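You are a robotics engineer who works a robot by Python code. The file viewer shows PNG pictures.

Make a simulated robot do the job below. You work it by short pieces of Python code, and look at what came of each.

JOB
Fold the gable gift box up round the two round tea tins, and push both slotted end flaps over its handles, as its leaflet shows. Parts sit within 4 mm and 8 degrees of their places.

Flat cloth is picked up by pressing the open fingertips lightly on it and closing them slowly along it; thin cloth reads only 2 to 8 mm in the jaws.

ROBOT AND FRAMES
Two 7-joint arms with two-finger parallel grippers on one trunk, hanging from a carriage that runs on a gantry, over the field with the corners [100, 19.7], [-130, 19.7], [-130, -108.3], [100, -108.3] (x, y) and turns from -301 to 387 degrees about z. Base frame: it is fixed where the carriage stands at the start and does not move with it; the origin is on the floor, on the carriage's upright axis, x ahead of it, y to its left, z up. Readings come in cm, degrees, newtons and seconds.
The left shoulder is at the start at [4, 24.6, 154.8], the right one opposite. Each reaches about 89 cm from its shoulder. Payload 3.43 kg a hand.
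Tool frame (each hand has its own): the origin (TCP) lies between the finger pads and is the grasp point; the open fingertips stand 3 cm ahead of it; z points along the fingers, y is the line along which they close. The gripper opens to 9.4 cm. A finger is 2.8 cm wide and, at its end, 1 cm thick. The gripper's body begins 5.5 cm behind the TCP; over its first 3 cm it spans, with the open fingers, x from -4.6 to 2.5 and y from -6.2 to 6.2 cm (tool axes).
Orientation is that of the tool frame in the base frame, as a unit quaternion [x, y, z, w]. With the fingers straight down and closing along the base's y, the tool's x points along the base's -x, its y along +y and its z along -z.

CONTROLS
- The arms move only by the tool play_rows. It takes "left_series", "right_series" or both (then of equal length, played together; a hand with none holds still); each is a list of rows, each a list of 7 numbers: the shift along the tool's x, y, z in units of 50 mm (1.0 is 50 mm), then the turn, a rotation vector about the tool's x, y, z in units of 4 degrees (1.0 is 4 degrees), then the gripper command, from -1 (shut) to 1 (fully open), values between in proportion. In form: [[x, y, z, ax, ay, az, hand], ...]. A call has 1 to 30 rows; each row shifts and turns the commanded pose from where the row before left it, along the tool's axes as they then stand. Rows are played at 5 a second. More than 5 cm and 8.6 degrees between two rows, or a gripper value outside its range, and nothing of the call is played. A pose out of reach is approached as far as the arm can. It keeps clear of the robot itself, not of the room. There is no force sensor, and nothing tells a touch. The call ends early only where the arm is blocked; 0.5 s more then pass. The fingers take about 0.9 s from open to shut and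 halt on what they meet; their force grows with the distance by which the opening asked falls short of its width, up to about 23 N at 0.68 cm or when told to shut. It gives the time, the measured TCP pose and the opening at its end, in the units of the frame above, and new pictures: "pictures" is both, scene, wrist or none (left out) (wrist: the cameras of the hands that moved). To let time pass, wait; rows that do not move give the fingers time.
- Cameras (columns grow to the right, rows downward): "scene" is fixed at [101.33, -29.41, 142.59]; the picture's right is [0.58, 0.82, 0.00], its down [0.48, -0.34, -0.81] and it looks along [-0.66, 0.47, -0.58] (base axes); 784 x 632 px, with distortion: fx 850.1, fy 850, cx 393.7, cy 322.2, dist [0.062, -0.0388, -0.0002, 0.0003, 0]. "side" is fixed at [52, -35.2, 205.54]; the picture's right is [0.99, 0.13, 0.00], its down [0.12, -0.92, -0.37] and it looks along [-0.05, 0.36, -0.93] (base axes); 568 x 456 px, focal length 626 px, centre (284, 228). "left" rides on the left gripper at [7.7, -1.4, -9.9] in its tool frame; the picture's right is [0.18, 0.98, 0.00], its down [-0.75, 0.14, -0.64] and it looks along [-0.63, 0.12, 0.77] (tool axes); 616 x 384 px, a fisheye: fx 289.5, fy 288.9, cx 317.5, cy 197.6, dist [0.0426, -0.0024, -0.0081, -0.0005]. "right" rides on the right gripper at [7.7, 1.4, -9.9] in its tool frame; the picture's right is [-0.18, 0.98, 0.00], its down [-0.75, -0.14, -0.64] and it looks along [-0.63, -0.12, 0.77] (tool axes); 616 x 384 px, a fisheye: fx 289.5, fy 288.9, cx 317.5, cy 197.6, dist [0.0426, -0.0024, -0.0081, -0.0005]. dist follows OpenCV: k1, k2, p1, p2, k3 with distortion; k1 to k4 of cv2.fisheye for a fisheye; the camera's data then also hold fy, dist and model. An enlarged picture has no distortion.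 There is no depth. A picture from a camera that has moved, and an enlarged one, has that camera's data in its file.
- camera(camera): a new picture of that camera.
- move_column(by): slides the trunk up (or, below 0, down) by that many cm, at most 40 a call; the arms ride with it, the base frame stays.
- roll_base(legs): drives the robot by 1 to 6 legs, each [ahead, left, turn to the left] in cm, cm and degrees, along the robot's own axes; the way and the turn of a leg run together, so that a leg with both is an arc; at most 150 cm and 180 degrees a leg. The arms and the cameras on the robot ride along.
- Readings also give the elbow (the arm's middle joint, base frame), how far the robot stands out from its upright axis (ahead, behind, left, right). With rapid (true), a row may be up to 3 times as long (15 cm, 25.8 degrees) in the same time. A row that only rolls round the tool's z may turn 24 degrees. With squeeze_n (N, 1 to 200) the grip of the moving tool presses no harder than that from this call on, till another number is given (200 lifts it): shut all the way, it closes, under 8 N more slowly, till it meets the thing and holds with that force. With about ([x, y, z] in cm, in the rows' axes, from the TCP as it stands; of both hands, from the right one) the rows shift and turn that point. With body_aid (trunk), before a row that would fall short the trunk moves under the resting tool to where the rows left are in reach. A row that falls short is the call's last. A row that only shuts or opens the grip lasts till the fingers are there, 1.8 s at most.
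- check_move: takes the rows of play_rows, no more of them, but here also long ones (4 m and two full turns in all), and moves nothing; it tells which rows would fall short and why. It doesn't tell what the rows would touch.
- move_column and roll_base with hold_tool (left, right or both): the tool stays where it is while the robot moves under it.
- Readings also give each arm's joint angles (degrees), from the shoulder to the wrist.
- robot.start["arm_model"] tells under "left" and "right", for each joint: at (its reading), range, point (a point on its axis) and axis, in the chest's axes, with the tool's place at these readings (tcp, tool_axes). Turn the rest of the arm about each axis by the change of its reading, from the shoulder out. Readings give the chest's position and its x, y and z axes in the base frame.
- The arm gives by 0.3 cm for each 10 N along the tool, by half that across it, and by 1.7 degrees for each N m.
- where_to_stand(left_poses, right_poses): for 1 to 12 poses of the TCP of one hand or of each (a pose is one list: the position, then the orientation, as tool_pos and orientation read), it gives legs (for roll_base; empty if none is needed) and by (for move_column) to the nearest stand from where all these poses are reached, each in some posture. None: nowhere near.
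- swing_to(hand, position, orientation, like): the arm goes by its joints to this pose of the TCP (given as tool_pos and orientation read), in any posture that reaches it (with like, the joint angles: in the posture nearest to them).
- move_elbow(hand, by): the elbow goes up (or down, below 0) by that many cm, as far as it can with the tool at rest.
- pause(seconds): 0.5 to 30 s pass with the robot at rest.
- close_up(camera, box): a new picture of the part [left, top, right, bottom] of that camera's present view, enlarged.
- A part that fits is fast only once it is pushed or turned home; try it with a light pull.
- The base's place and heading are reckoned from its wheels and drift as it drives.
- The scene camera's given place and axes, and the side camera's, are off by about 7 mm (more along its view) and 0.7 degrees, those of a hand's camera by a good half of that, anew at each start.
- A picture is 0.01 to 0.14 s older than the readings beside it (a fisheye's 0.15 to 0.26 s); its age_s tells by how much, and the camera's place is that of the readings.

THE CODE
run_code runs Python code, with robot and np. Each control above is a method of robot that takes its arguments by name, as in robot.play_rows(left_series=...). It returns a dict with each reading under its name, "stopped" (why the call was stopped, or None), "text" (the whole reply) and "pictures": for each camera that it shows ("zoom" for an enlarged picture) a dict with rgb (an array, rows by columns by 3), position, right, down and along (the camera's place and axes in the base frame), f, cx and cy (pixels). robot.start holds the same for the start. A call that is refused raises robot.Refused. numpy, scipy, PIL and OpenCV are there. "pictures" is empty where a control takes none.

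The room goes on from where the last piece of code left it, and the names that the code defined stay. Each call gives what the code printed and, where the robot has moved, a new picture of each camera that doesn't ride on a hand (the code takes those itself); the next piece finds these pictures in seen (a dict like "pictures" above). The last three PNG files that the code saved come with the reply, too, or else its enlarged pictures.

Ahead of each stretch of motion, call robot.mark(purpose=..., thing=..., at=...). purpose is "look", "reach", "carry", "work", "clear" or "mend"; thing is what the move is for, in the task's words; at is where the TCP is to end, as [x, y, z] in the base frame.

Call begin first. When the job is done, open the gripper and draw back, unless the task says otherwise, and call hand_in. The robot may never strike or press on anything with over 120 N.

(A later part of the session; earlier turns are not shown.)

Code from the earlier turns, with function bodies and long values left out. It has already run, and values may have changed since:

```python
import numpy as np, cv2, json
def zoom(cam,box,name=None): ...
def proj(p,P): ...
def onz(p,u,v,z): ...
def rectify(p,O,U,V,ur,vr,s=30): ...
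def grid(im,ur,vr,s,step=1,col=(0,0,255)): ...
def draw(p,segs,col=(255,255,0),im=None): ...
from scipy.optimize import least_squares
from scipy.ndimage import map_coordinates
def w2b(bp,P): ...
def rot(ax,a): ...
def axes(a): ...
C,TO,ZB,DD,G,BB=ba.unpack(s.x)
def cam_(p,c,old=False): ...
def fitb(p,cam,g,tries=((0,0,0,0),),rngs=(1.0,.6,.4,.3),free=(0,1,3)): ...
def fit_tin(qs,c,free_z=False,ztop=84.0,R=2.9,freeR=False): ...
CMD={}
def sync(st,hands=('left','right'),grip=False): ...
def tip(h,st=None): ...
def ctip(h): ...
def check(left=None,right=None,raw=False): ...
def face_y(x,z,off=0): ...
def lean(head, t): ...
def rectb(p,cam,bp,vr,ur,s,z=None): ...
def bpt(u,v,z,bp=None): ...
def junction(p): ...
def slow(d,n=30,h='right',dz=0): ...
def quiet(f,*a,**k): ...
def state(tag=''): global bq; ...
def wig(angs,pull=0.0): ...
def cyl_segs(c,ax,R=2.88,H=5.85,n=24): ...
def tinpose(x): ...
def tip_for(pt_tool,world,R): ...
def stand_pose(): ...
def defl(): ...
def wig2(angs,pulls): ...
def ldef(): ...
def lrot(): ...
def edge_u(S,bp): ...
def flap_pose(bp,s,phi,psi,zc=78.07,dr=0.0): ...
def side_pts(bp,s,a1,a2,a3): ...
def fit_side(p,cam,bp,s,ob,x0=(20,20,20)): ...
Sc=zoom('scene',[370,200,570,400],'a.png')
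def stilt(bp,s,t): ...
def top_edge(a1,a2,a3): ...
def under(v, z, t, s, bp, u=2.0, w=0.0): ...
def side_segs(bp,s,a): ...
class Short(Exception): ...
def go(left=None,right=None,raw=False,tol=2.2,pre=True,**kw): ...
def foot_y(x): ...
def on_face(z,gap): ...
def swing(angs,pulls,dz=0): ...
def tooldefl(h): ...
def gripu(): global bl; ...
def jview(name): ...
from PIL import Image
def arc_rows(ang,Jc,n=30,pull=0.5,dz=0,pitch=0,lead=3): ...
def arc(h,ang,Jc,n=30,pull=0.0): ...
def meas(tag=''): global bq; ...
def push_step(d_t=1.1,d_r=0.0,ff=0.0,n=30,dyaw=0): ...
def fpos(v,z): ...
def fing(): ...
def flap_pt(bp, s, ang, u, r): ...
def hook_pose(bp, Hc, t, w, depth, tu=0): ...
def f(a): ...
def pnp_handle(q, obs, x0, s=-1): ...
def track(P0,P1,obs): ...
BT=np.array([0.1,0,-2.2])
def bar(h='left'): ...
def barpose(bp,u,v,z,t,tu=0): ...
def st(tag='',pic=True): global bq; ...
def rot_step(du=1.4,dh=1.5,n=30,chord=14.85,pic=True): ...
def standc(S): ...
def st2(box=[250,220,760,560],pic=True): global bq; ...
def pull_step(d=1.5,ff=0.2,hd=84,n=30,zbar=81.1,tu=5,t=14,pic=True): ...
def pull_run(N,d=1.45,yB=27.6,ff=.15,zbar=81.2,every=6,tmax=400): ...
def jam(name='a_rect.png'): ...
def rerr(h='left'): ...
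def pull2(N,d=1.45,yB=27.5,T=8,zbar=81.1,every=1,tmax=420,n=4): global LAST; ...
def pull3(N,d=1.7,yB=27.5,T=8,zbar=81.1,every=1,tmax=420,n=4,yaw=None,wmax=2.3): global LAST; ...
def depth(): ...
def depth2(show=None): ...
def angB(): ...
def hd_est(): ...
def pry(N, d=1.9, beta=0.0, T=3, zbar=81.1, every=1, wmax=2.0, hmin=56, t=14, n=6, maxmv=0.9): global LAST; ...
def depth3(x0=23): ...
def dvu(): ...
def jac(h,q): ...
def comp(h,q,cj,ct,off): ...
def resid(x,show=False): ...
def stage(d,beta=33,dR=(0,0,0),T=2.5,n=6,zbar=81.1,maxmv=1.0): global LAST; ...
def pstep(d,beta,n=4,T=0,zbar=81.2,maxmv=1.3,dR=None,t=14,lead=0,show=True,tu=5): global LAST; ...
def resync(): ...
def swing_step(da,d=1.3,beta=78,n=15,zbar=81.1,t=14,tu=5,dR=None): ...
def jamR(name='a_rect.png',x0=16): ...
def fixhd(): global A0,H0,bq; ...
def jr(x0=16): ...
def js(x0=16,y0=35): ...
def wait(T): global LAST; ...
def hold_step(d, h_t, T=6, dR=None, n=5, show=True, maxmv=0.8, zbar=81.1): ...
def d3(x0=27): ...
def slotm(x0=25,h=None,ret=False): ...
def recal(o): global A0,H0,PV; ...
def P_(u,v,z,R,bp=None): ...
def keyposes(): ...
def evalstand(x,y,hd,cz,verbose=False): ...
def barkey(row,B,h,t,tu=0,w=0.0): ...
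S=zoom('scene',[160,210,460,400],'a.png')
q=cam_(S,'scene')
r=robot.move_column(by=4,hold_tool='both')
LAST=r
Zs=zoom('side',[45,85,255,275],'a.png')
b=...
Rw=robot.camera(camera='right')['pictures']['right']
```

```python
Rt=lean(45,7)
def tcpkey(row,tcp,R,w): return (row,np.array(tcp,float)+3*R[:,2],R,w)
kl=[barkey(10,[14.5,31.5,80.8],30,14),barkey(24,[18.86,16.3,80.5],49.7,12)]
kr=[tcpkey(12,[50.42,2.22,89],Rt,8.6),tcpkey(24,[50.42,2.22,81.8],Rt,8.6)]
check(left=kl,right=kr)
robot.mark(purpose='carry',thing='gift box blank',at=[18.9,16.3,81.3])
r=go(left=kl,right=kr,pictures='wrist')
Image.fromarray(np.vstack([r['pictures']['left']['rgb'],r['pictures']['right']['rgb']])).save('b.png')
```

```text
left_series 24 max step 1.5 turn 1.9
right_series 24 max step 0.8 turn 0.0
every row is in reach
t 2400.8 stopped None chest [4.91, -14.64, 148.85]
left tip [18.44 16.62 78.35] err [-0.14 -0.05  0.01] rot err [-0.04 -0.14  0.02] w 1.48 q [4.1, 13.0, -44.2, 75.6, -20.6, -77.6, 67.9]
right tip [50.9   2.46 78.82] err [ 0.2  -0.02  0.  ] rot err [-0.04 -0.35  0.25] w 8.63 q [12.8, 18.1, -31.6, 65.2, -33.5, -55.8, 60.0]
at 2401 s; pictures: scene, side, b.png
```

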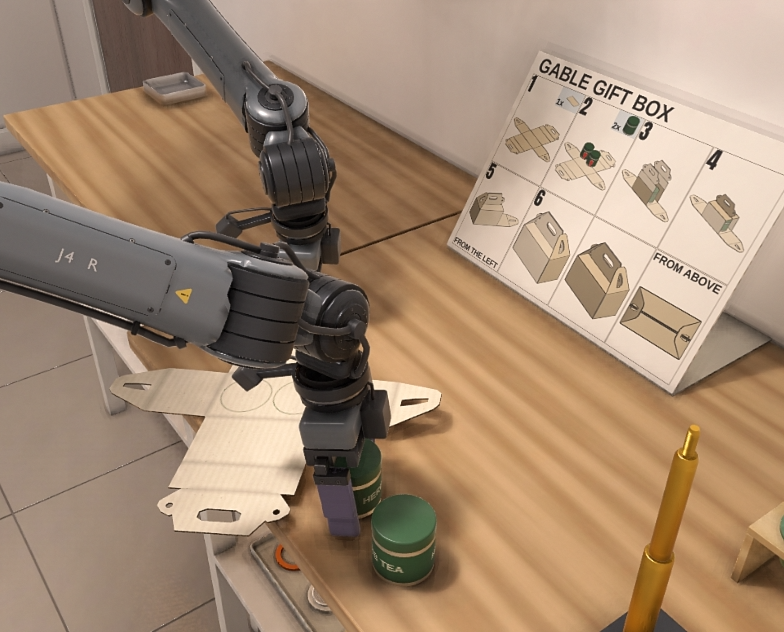

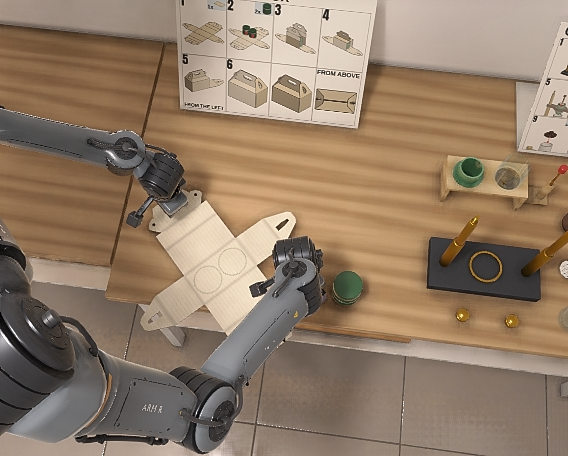

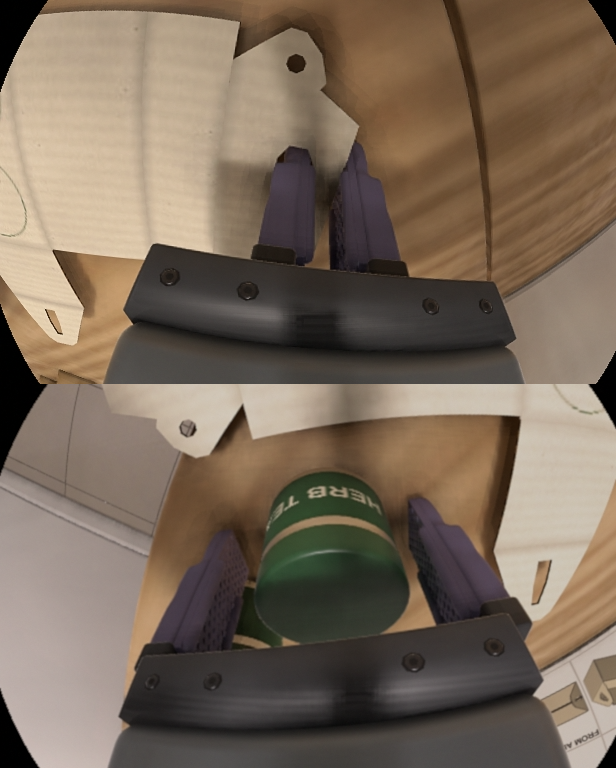

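```python
robot.mark(purpose='reach',thing='first tea tin',at=[50.42,2.22,81.8])
r=go(right=[tcpkey(2,[50.3,2.24,81.8],Rt,6.4),tcpkey(5,[50.3,2.24,81.8],Rt,0)],pictures='wrist')
Rw=r['pictures']['right']
print('tin in hand',fit_tin([cam_(Rw,'right')],[50.42,2.22]))
Zs=zoom('side',[130,170,320,350],'a.png')
for zz in (78.15,78.6,79.2):
    b=fitb(Zs,'side',[33,3,zz,45],[(0,0,0,0),(.6,0,0,2),(-.6,0,0,-2),(0,.6,0,0),(0,-.6,0,0)],free=(0,1,3));print(b[0],len(b[1]),b[2],w2b(b[0],bar()))
Sc=zoom('scene',[100,340,450,560],'b.png')
def fit_circle(q,c,z,R=3.0,rng=.5,dark=True):
    th=np.radians(np.arange(0,360,6));rs=np.arange(-rng,rng,.02);c=np.array(c[:2],float);P=[]
    g=q['rgb'][...,0].astype(float)
    for t in th:
        d=np.array([np.cos(t),np.sin(t)]);X=np.c_[c+np.outer(R+rs,d),np.full(len(rs),z)];uv=proj(q,X)
        if (uv<1).any() or (uv[:,0]>g.shape[1]-2).any() or (uv[:,1]>g.shape[0]-2).any(): continue
        v=map_coordinates(g,[uv[:,1],uv[:,0]],order=1);i=np.argmin(v);bg=np.median(v)
        if bg>110 and bg-v[i]>12 and 3<i<len(rs)-4 and min(v[:3].mean(),v[-3:].mean())>bg-12:
            w=np.clip(bg-v-.5*(bg-v[i]),0,None);P.append(c+(R+(rs*w).sum()/w.sum())*d)
    P=np.array(P)
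    if len(P)<8: return None
    s=least_squares(lambda x:np.linalg.norm(P-x[:2],axis=1)-x[2],[*c,R],loss='cauchy',f_scale=.04)
    return s.x,len(P),round(np.median(abs(s.fun)),3),P
for u in (-3.17,3.17):
    for nm,q in (('side',cam_(Zs,'side')),('scene',cam_(Sc,'scene'))):
        for zz in (78.15,79.0):
            o=fit_circle(q,bpt(u,0,0,b[0]),zz,rng=.8);print(u,nm,zz,None if o is None else o[:3])
```

```text
t 2403.0 stopped None chest [4.91, -14.63, 148.85]
right tip [50.65  2.47 78.81] err [ 0.08 -0.03 -0.01] rot err [ 0.07 -0.3   0.26] w 5.99 q [12.6, 18.1, -31.7, 65.6, -33.4, -56.0, 60.1]
Traceback (most recent call last):
  File "code179", line 4, in <module>
    print('tin in hand',fit_tin([cam_(Rw,'right')],[50.42,2.22]))
                        ~~~~~~~^^^^^^^^^^^^^^^^^^^^^^^^^^^^^^^^^
  File "code21", line 40, in fit_tin
    s=least_squares(f,x[fr],loss='cauchy',f_scale=.04);x[fr]=s.x
  File "code21", line 39, in f
    return np.concatenate([np.linalg.norm(onz_many(q,e,xx[2]-.05)[:,:2]-xx[:2],axis=1)-xx[3] for q,e in obs])
           ~~~~~~~~~~~~~~^^^^^^^^^^^^^^^^^^^^^^^^^^^^^^^^^^^^^^^^^^^^^^^^^^^^^^^^^^^^^^^^^^^^^^^^^^^^^^^^^^^^
ValueError: need at least one array to concatenate
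at 2403 s; pictures: scene, side
```

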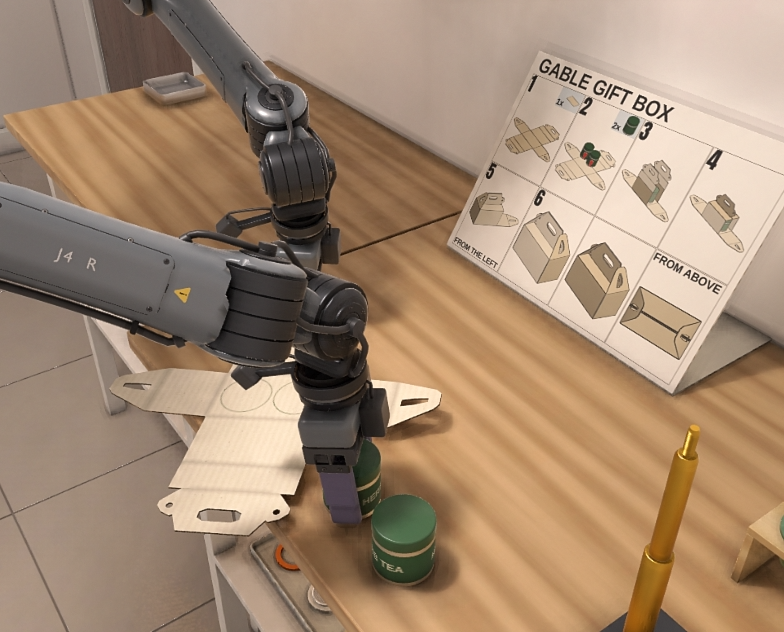

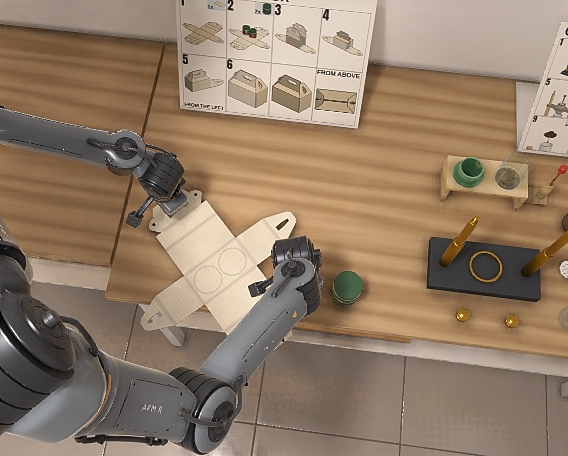

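```python
rr=robot.camera(camera='right');Rw=rr['pictures']['right'];print(rr.get('right_gripper_width'))
qw=cam_(Rw,'right')
def ring(c,z,R): 
    t=np.radians(np.arange(0,361,12));P=np.c_[c[0]+R*np.cos(t),c[1]+R*np.sin(t),np.full(len(t),z)];return list(zip(P[:-1],P[1:]))
Zw=zoom('right',[190,50,470,290]);qz_=cam_(Zw,'right')
Image.fromarray(draw(qz_,ring([50.41,2.22],84,2.95)+ring([50.41,2.22],78,2.95))).save('c.png')
Zs=zoom('side',[130,170,320,350],'a.png')
for zz in (78.15,78.6,79.2):
    b=fitb(Zs,'side',[33,3,zz,45],[(0,0,0,0),(.6,0,0,2),(-.6,0,0,-2),(0,.6,0,0),(0,-.6,0,0)],free=(0,1,3));print(b[0],len(b[1]),b[2],w2b(b[0],bar()))
Sc=zoom('scene',[100,340,450,560],'b.png')
def fit_circle(q,c,z,R=3.0,rng=.5):
    th=np.radians(np.arange(0,360,6));rs=np.arange(-rng,rng,.02);c=np.array(c[:2],float);P=[]
    g=q['rgb'][...,0].astype(float)
    for t in th:
        d=np.array([np.cos(t),np.sin(t)]);X=np.c_[c+np.outer(R+rs,d),np.full(len(rs),z)];uv=proj(q,X)
        if (uv<1).any() or (uv[:,0]>g.shape[1]-2).any() or (uv[:,1]>g.shape[0]-2).any(): continue
        v=map_coordinates(g,[uv[:,1],uv[:,0]],order=1);i=np.argmin(v);bg=np.median(v)
        if bg>110 and bg-v[i]>12 and 3<i<len(rs)-4 and min(v[:3].mean(),v[-3:].mean())>bg-12:
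            w=np.clip(bg-v-.5*(bg-v[i]),0,None)*(abs(rs-rs[i])<.12);P.append(c+(R+(rs*w).sum()/w.sum())*d)
    P=np.array(P)
    if len(P)<8: return None
    s=least_squares(lambda x:np.linalg.norm(P-x[:2],axis=1)-x[2],[*c,R],loss='cauchy',f_scale=.04)
    return s.x,len(P),round(np.median(abs(s.fun)),3),P
for u in (-3.17,3.17):
    for nm,q in (('side',cam_(Zs,'side')),('scene',cam_(Sc,'scene'))):
        for zz in (78.15,79.0):
            o=fit_circle(q,bpt(u,0,0,b[0]),zz,rng=.8);print(u,nm,zz,None if o is None else o[:3])
```

```text
None
[32.9   3.06 78.15 44.26] 105 0.02240685201848036 [[ -0.93 -19.36]]
[32.99  2.94 78.6  44.22] 106 0.04242037802707266 [[ -0.93 -19.5 ]]
[33.04  3.13 79.2  45.57] 121 0.05065593132305812 [[ -0.64 -19.42]]
-3.17 side 78.15 (array([30.52,  1.01,  2.95]), 45, np.float64(0.029))
-3.17 side 79.0 (array([30.65,  0.73,  2.95]), 43, np.float64(0.04))
-3.17 scene 78.15 (array([30.39,  1.11,  3.08]), 27, np.float64(0.054))
-3.17 scene 79.0 (array([30.58,  0.59,  3.13]), 37, np.float64(0.033))
3.17 side 78.15 (array([35.04,  5.63,  3.01]), 46, np.float64(0.034))
3.17 side 79.0 (array([35.16,  5.35,  2.99]), 45, np.float64(0.025))
3.17 scene 78.15 (array([34.74,  6.83,  4.14]), 17, np.float64(0.048))
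3.17 scene 79.0 (array([34.87,  5.12,  2.72]), 18, np.float64(0.035))
at 2403 s; pictures: c.png, a.png, b.png
```

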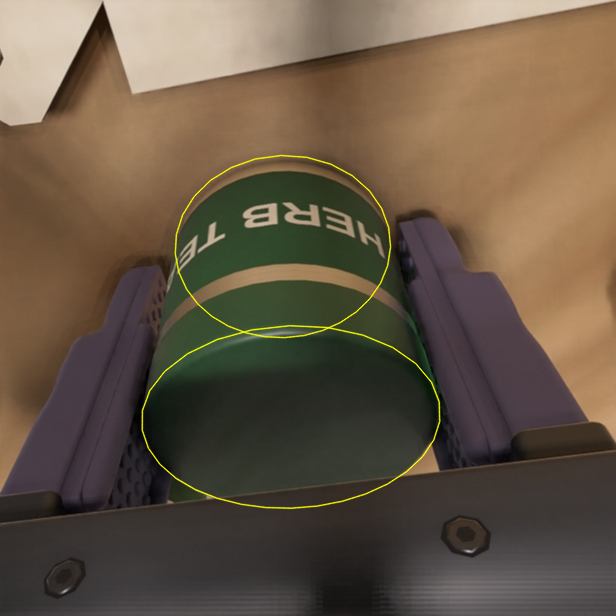

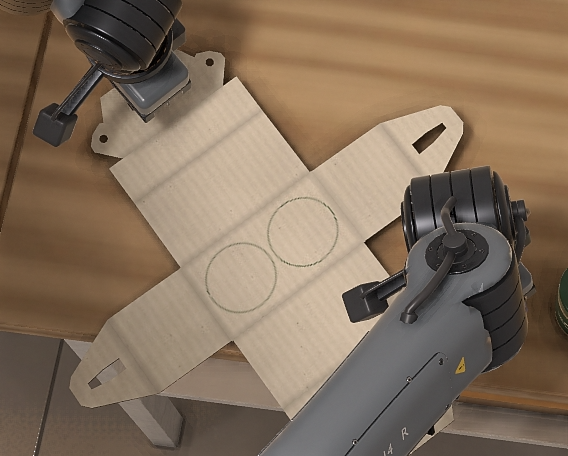

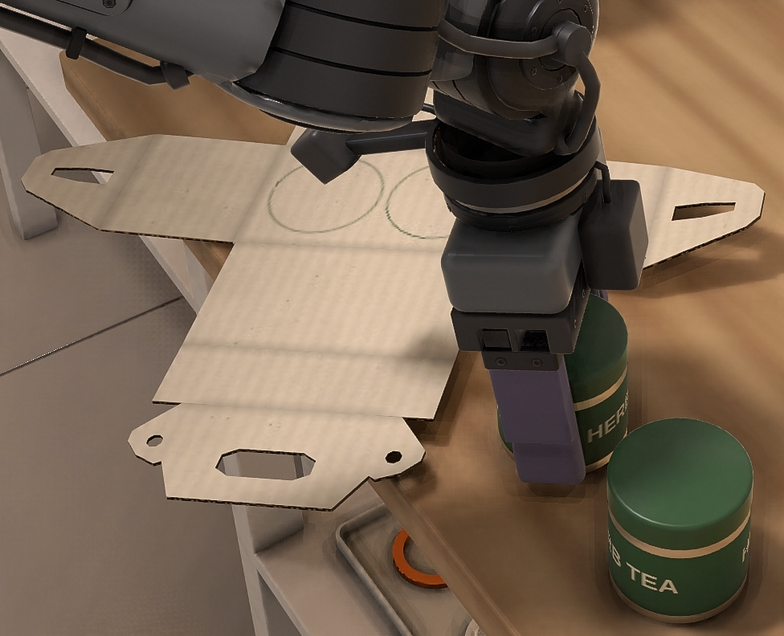

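```python
robot.mark(purpose='carry',thing='first tea tin',at=[35.1,5.4,82.0])
kr=[tcpkey(1,[50.3,2.24,81.8],Rt,0),tcpkey(6,[49.5,2.4,85.3],Rt,0),tcpkey(15,[37,5.0,86],Rt,0),tcpkey(20,[35.1,5.4,84.2],Rt,0)]
r=go(right=kr,pictures='wrist')
Zw=zoom('right',[130,0,530,300],'c.png');qz_=cam_(Zw,'right')
for zz in (78.15,78.6,79.0):
  for c in ([30.55,.9],[35.1,5.5]):
    o=fit_circle(qz_,c,zz,rng=.8);print(zz,None if o is None else o[:3])
Lw=robot.camera(camera='left')['pictures']['left'];Image.fromarray(Lw['rgb']).save('b.png')
```

```text
t 2407.3 stopped None chest [4.91, -14.63, 148.84]
right tip [35.4   5.83 81.38] err [0.03 0.17 0.16] rot err [ 0.07 -0.3   0.26] w 5.99 q [6.4, 14.5, -45.5, 80.6, -25.2, -67.7, 69.8]
78.15 (array([30.8 ,  0.77,  3.08]), 38, np.float64(0.01))
78.15 (array([35.67,  5.43,  3.1 ]), 13, np.float64(0.005))
78.6 (array([30.72,  0.75,  2.98]), 39, np.float64(0.011))
78.6 None
79.0 (array([30.65,  0.73,  2.9 ]), 37, np.float64(0.012))
79.0 None
at 2407 s; pictures: scene, side, c.png, b.png
```

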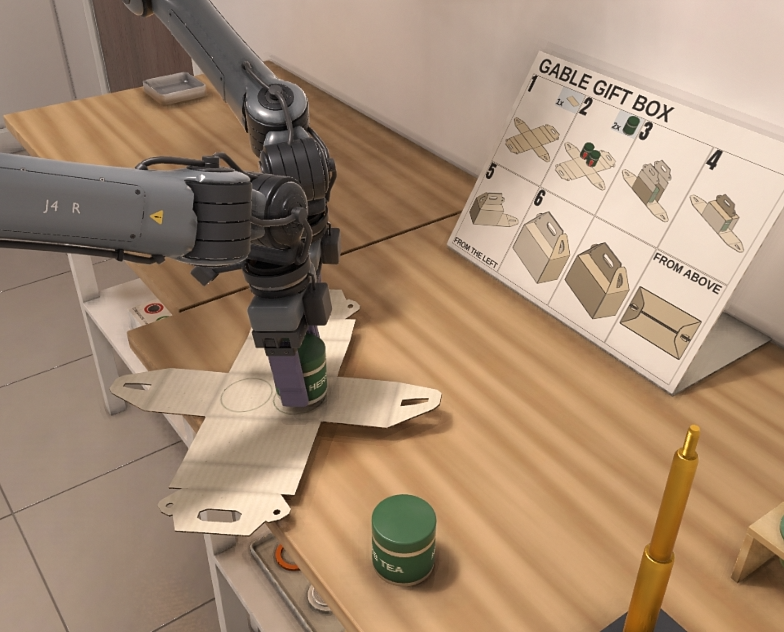

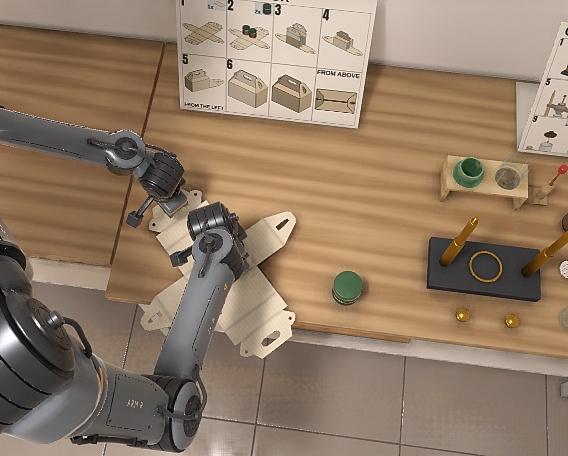

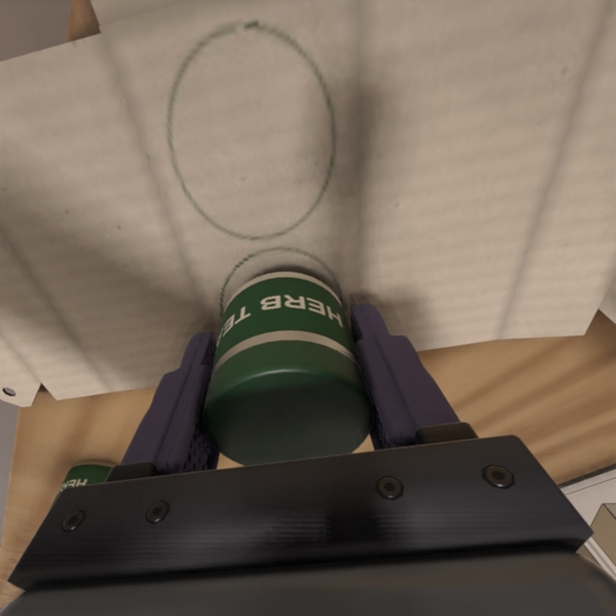

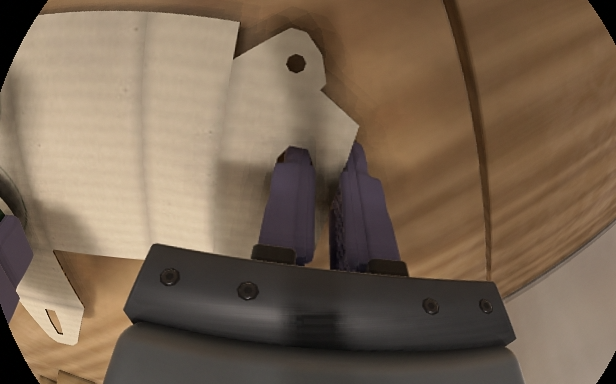

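```python
r=go(right=[tcpkey(7,[35.04,5.25,81.9],Rt,0)],pictures='wrist')
print('TCP',r['right_tool_pos'])
Zw=zoom('right',[130,0,530,300]);qz_=cam_(Zw,'right')
for zz in (78.15,78.4):
    o=fit_circle(qz_,[30.6,.8],zz,rng=.6);print(zz,None if o is None else o[:3])
T_=np.array(r['right_tool_pos'])
Image.fromarray(draw(qz_,ring(T_,84.1,2.95)+ring(T_,78.2,2.95)+ring(o[0],78.4,o[0][2]))).save('c.png')
Sc=zoom('scene',[190,330,370,470],'b.png')
b=fitb(zoom('side',[130,170,320,360],'a.png'),'side',[32.8,3.1,78.15,45],[(0,0,0,0),(.3,0,0,1),(-.3,0,0,-1)],free=(0,1,3));print(b[0],len(b[1]),b[2])
```

```text
t 2408.9 stopped None chest [4.92, -14.63, 148.84]
right tip [35.42  5.58 79.05] err [0.11 0.07 0.13] rot err [ 0.07 -0.3   0.26] w 5.95 q [7.7, 14.1, -48.2, 75.7, -22.2, -63.9, 68.9]
TCP [35.15, 5.32, 82.03]
78.15 (array([30.58,  0.89,  2.94]), 37, np.float64(0.007))
78.4 (array([30.53,  0.88,  2.88]), 36, np.float64(0.007))
[32.89  3.18 78.15 45.06] 131 0.026991094250294445
at 2409 s; pictures: scene, side, c.png, b.png, a.png
```

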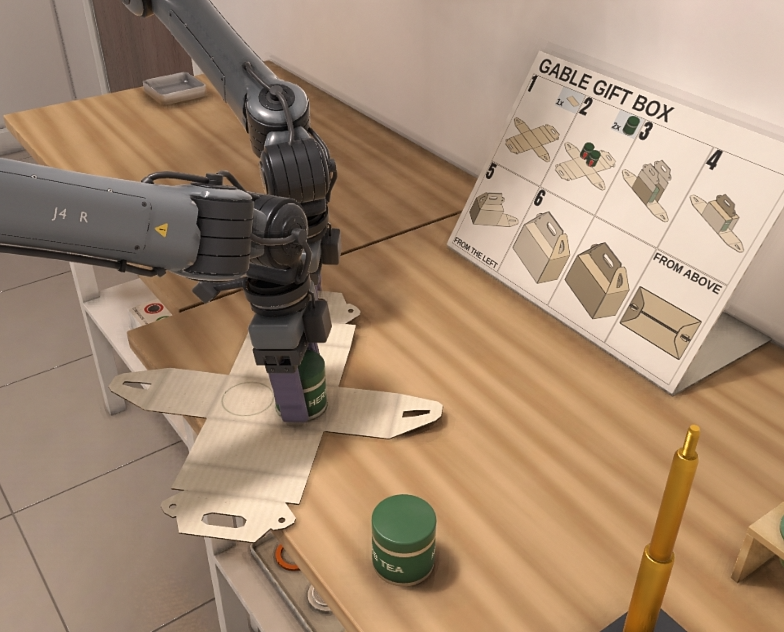

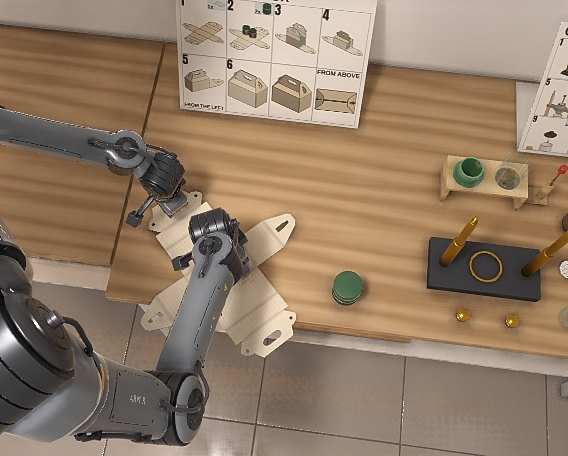

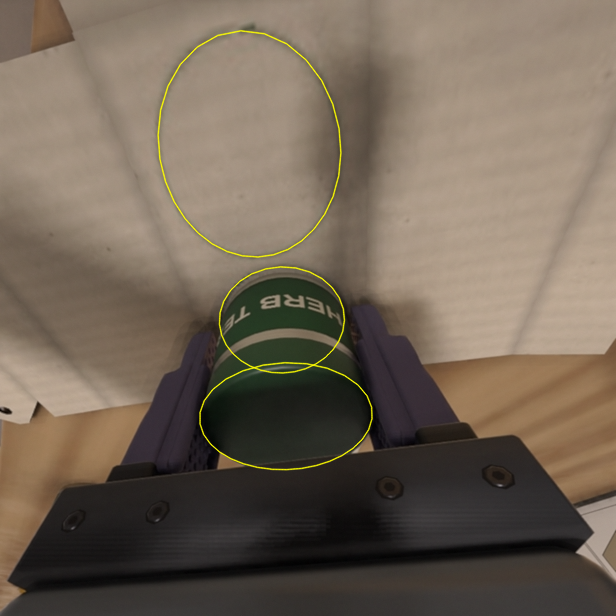

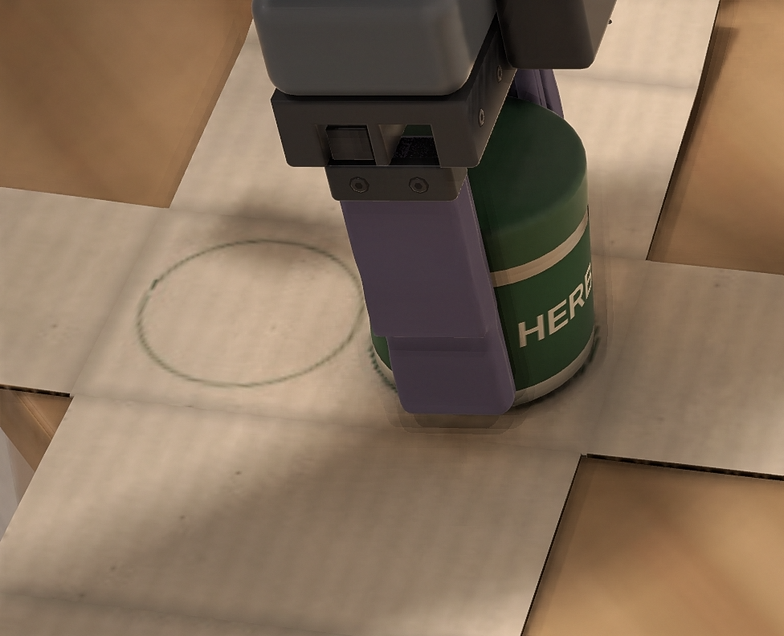

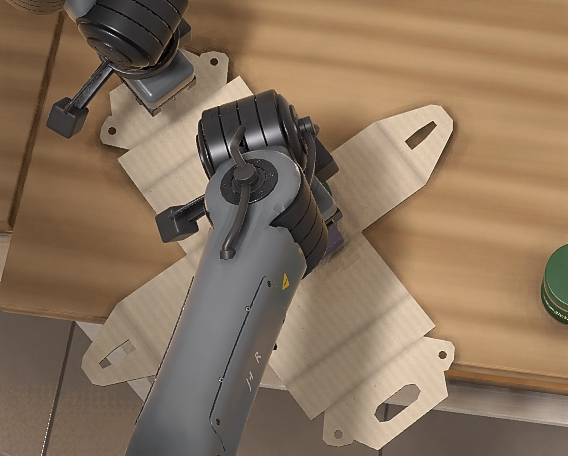

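```python
robot.mark(purpose='reach',thing='second tea tin',at=[59.75,1.9,81.8])
kr=[tcpkey(3,[35.04,5.25,81.9],Rt,8.4),tcpkey(4,[35.04,5.25,82.0],Rt,8.6),tcpkey(11,[35.6,5.2,89.3],Rt,8.6),tcpkey(17,[48,3.4,90.8],Rt,8.6),tcpkey(23,[59.2,1.95,88.8],Rt,8.6),tcpkey(30,[59.65,1.9,81.8],Rt,8.6)]
check(right=kr)
r=go(right=kr,pictures='wrist')
Zw=zoom('right',[190,50,470,290]);qz_=cam_(Zw,'right')
Image.fromarray(draw(qz_,ring([59.75,1.9],83.95,2.95)+ring([59.75,1.9],78,2.95))).save('c.png')
Sc=zoom('scene',[190,330,370,470],'b.png');Zs=zoom('side',[180,225,270,310],'a.png')
print(r['right_tool_pos'],fit_tin([cam_(Sc,'scene')],[35.15,5.3],ztop=84.15),fit_tin([cam_(Zs,'side')],[35.15,5.3],ztop=84.15))
for nm,q in (('side',cam_(Zs,'side')),('scene',cam_(Sc,'scene'))):
    for zz in (78.15,78.5):
        o=fit_circle(q,[30.6,.9],zz,rng=.6);print(nm,zz,None if o is None else o[:3])
```

```text
right_series 30 max step 2.7 turn 0.0
every row is in reach
t 2416.2 stopped None chest [4.91, -14.64, 148.85]
right tip [59.88  2.11 78.87] err [-0.03 -0.04  0.05] rot err [-0.13 -0.13  0.21] w 8.64 q [21.1, 15.6, -21.7, 48.8, -32.4, -52.2, 44.9]
Traceback (most recent call last):
  File "code183", line 8, in <module>
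    print(r['right_tool_pos'],fit_tin([cam_(Sc,'scene')],[35.15,5.3],ztop=84.15),fit_tin([cam_(Zs,'side')],[35.15,5.3],ztop=84.15))
                              ~~~~~~~^^^^^^^^^^^^^^^^^^^^^^^^^^^^^^^^^^^^^^^^^^^
  File "code21", line 40, in fit_tin
    s=least_squares(f,x[fr],loss='cauchy',f_scale=.04);x[fr]=s.x
  File "code21", line 39, in f
    return np.concatenate([np.linalg.norm(onz_many(q,e,xx[2]-.05)[:,:2]-xx[:2],axis=1)-xx[3] for q,e in obs])
           ~~~~~~~~~~~~~~^^^^^^^^^^^^^^^^^^^^^^^^^^^^^^^^^^^^^^^^^^^^^^^^^^^^^^^^^^^^^^^^^^^^^^^^^^^^^^^^^^^^
ValueError: need at least one array to concatenate
at 2416 s; pictures: scene, side, c.png, b.png, a.png
```

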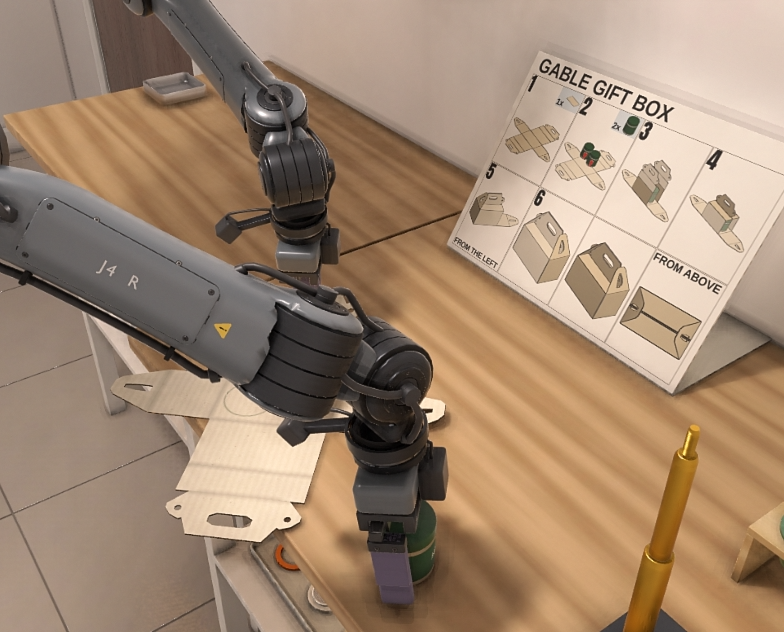

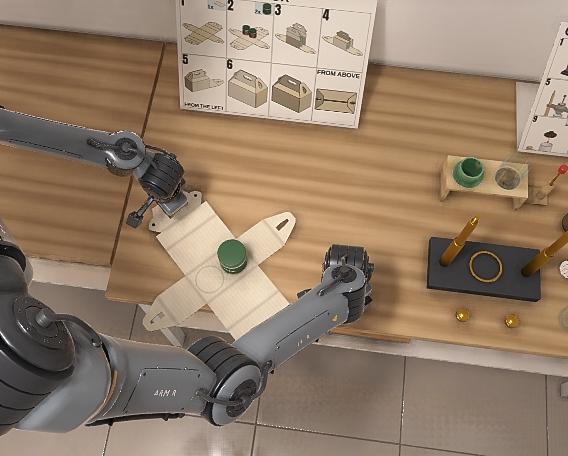

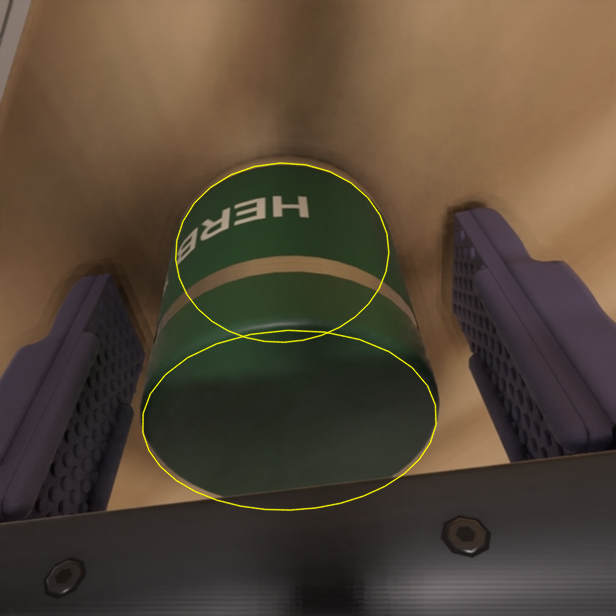

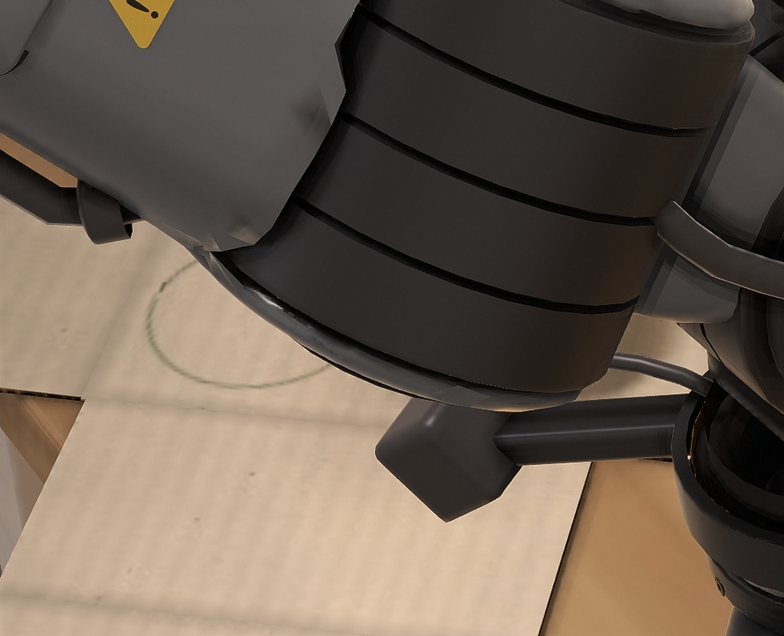

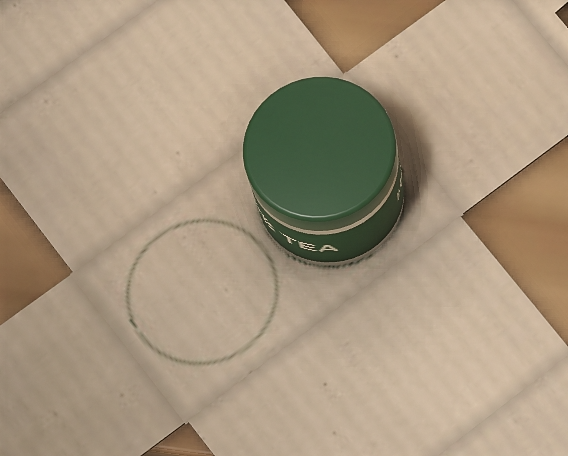

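```python
qs_=cam_(Zs,'side');print(fit_tin([qs_],[35.15,5.3],ztop=84.15));o=fit_circle(qs_,[30.7,.8],78.15,rng=.6);print(o[:3])
r=go(right=[tcpkey(2,[59.65,1.9,81.8],Rt,6.4),tcpkey(5,[59.65,1.9,81.8],Rt,0)],squeeze_n=200)
robot.mark(purpose='carry',thing='second tea tin',at=[30.8,0.8,82.0])
kr=[tcpkey(6,[58,1.5,86],Rt,0),tcpkey(14,[42,-1.5,89.3],Rt,0),tcpkey(20,[31.5,-0.4,88.6],Rt,0),tcpkey(27,[30.35,0.35,83.8],Rt,0)]
r=go(right=kr,pictures='wrist');print('TCP',r['right_tool_pos'])
Zw=zoom('right',[130,0,530,300]);qz_=cam_(Zw,'right');T_=np.array(r['right_tool_pos'])
Image.fromarray(draw(qz_,ring(T_,T_[2]+2.1,2.95)+ring(T_,T_[2]-3.83,2.95))).save('c.png')
for zz in (78.15,78.4):
    o=fit_circle(qz_,[30.7,.8],zz,rng=.6);print(zz,None if o is None else o[:3])
Sc=zoom('scene',[190,330,370,470],'b.png')
b=fitb(zoom('side',[130,170,320,360],'a.png'),'side',[33,3.1,78.15,45],[(0,0,0,0),(.3,0,0,1),(-.3,0,0,-1)],free=(0,1,3));print(b[0],len(b[1]),b[2])
```

```text
(array([35.32,  5.6 , 84.15,  2.9 ]), [29], np.float64(0.004))
(array([30.9 ,  1.05,  2.94]), 53, np.float64(0.007))
t 2418.1 stopped None chest [4.91, -14.63, 148.85]
right tip [59.92  2.14 78.87] err [ 0.   -0.01  0.05] rot err [-0.19 -0.29  0.25] w 5.93 q [21.1, 15.6, -21.8, 48.7, -32.3, -52.3, 44.9]
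t 2423.8 stopped None chest [4.91, -14.64, 148.88]
right tip [30.78  0.55 80.8 ] err [ 0.17 -0.05 -0.02] rot err [-0.12 -0.13  0.11] w 5.93 q [0.9, 20.4, -52.3, 88.7, -19.6, -67.7, 72.9]
TCP [30.52, 0.3, 83.78]
78.15 None
78.4 None
[33.1   3.43 78.15 45.94] 129 0.02055847974792524
at 2424 s; pictures: scene, side, c.png, b.png, a.png
```

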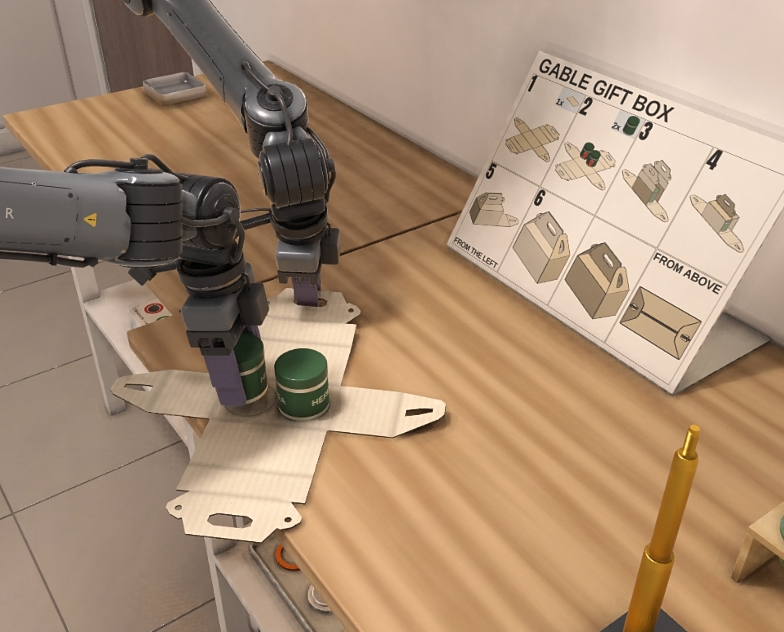

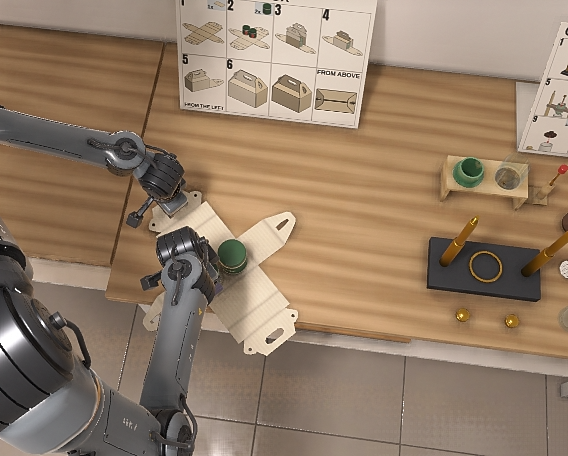

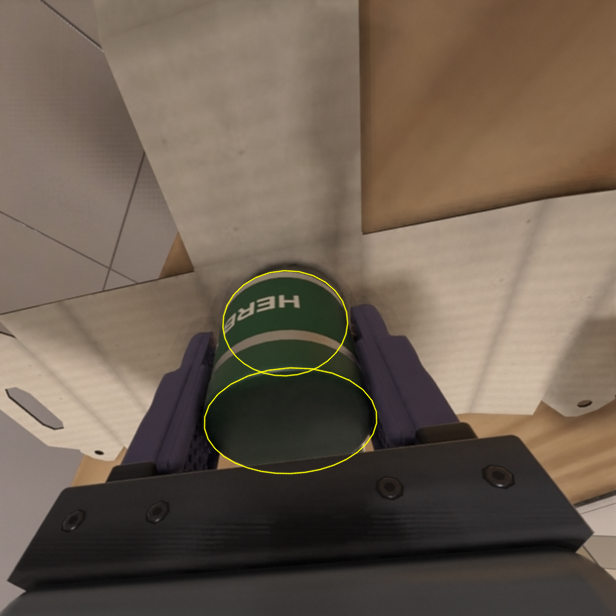

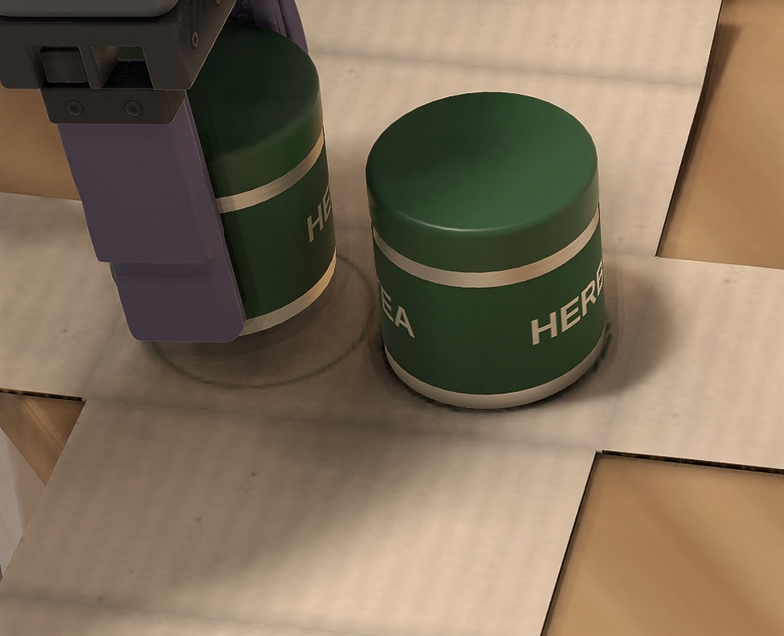

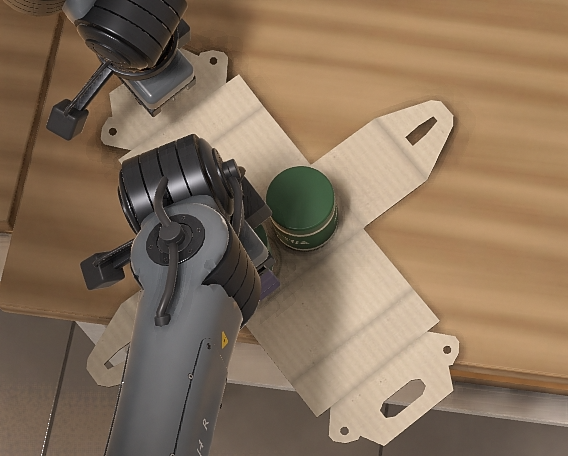

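```python
A_=onz(qz_,193,271,78.17);B_=onz(qz_,362,233,78.17);print(A_,B_,np.linalg.norm(A_-B_))
M_=(A_+B_)/2;d=(A_-B_)/np.linalg.norm(A_-B_);Uw=np.array([-d[1],d[0],0]);print(M_,np.degrees(np.arctan2(Uw[1],Uw[0])),'target',M_+3.55*Uw)
Z2=zoom('right',[230,105,400,250]);q2=cam_(Z2,'right')
for off in ([0,0],):
    c=T_[:2]+off
    Image.fromarray(draw(q2,ring(c,T_[2]+2.05,2.95)+ring(c,T_[2]-3.85,2.88))).save('c.png')
Image.fromarray(Z2['rgb']).save('b.png')
```

```text
[31.18 -4.4  78.17] [25.56  0.94 78.17] 7.7522903688400895
[28.37 -1.73 78.17] 46.47454032206326 target [30.82  0.85 78.17]
at 2424 s; pictures: c.png, b.png
```

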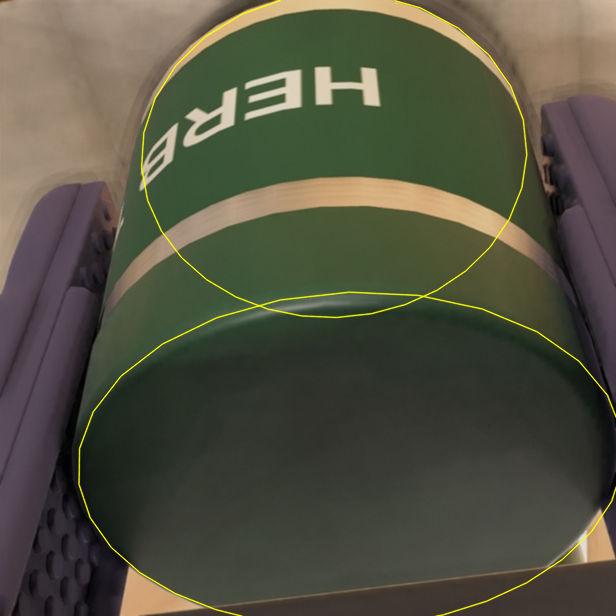

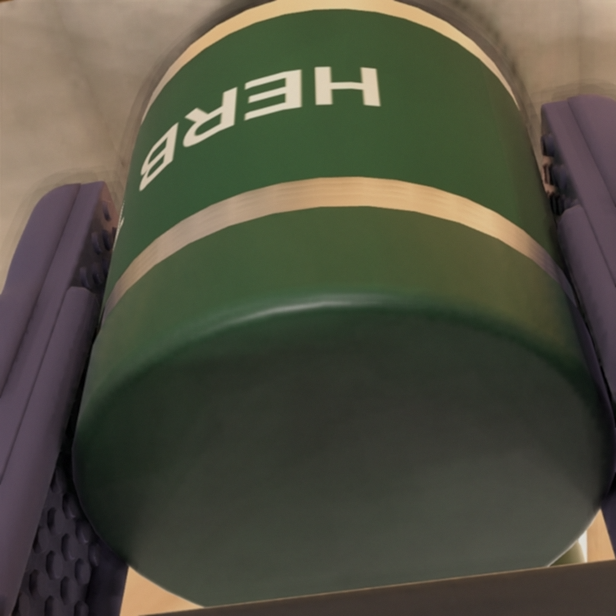

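```python
r=go(right=[tcpkey(3,[30.62,0.9,82.9],Rt,0),tcpkey(7,[30.68,0.97,81.92],Rt,0)],pictures='wrist');print('TCP',r['right_tool_pos'])
Sc=zoom('scene',[200,335,350,450],'b.png')
Zw=zoom('right',[200,70,440,250],'c.png')
```

```text
t 2425.6 stopped None chest [4.91, -14.64, 148.89]
right tip [30.98  1.12 79.17] err [ 0.03 -0.1   0.23] rot err [-0.23 -0.17  0.1 ] w 5.93 q [2.7, 19.0, -53.9, 84.0, -17.7, -65.1, 72.0]
TCP [30.71, 0.87, 82.15]
at 2426 s; pictures: scene, side, b.png, c.png
```

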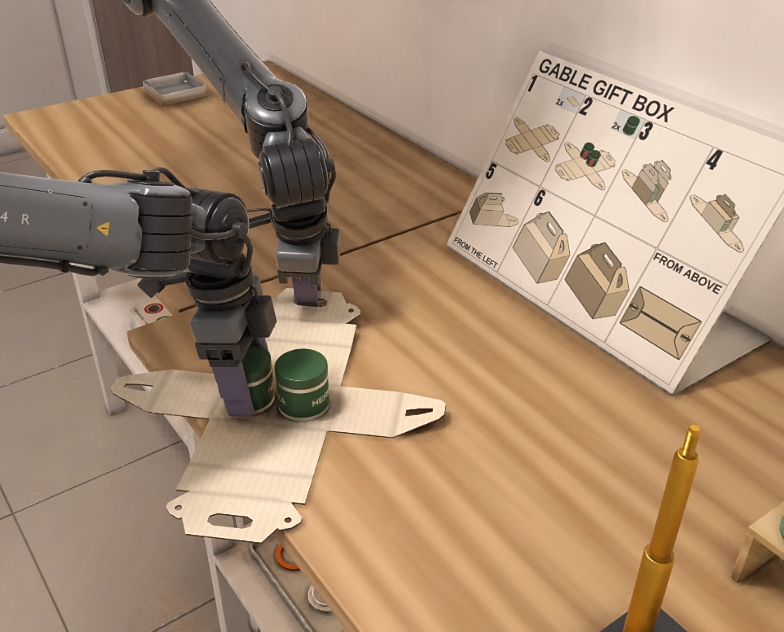

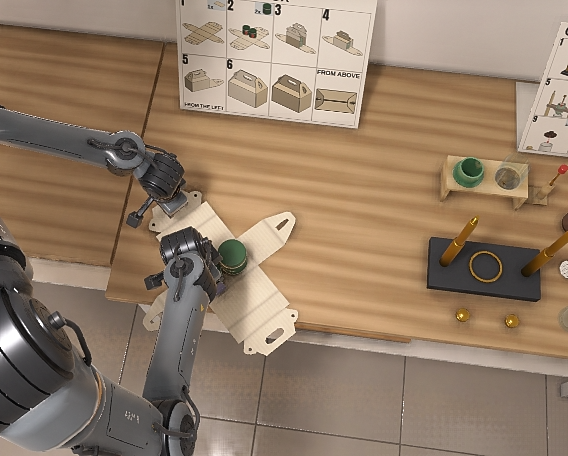

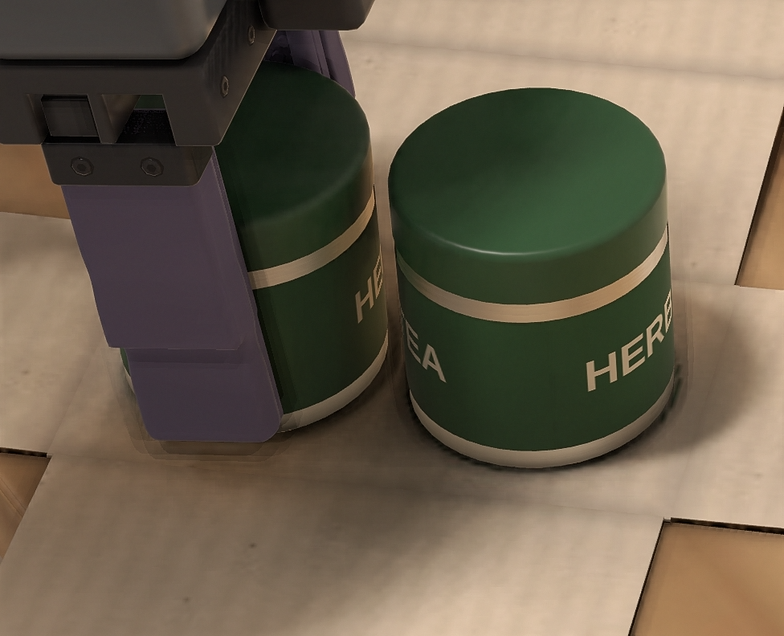

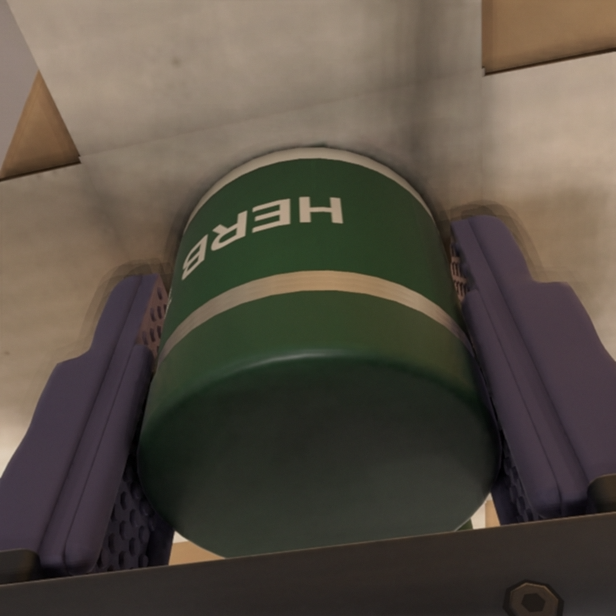

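```python
BW=np.array([33.03,3.3,ZB,46.0]);U_,V_=axes(BW[3])
print('bar in blank frame',w2b(BW,bar()),bar()[2]-78)
def bk(row,u,v,z,R,w,bp=None): return (row,bpt(u,v,78+z,BW if bp is None else bp),R,w)
RL0=CMD['left'][1];cb=ctip('left')+RL0@BT;ub=w2b(BW,cb)[0][0];eb=cb-bar();print('cmd bar',w2b(BW,cb),cb[2]-78,eb)
def hookpose(phi,psi,dr=0,dv=0):
    f,p=np.radians(phi),np.radians(psi)
    v=3.87+(10.95+dr)*np.cos(f)+4.81*np.cos(p);z=.09+(10.95+dr)*np.sin(f)+4.81*np.sin(p)
    R=rot(U_,psi-12)@RL0
    return bpt(ub,-v,78+z,BW)-R@BT,R
t_,R_=hookpose(7.4,12);print(t_-ctip('left'),(R_[:,2]@V_),(RL0[:,2]@V_))
t_,R_=hookpose(55,30);print((R_[:,2]@V_))
robot.mark(purpose='carry',thing='second tea tin',at=[30.8,0.9,82.0])
r=go(right=[tcpkey(2,[30.75,1.04,81.78],Rt,0),tcpkey(3,[30.75,1.04,81.78],Rt,6.4),tcpkey(6,[30.75,1.04,81.8],Rt,7.6)]);print(r['right_tool_pos'])
```

```text
bar in blank frame [[ -0.65 -19.29]] 2.4774783334082713
cmd bar [[ -0.49 -19.22]] 2.500000000000014 [0.16 0.07 0.02]
[-0.15  0.15  0.  ] -0.2074783234884185 -0.2074783234884185
-0.49958784317748106
t 2427.3 stopped None chest [4.91, -14.64, 148.88]
right tip [31.06  1.25 78.77] err [ 0.06 -0.05 -0.05] rot err [0.05 0.07 0.02] w 7.63 q [2.8, 18.9, -53.9, 83.4, -17.7, -64.4, 71.8]
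[30.81, 0.99, 81.75]
at 2427 s; pictures: scene, side
```

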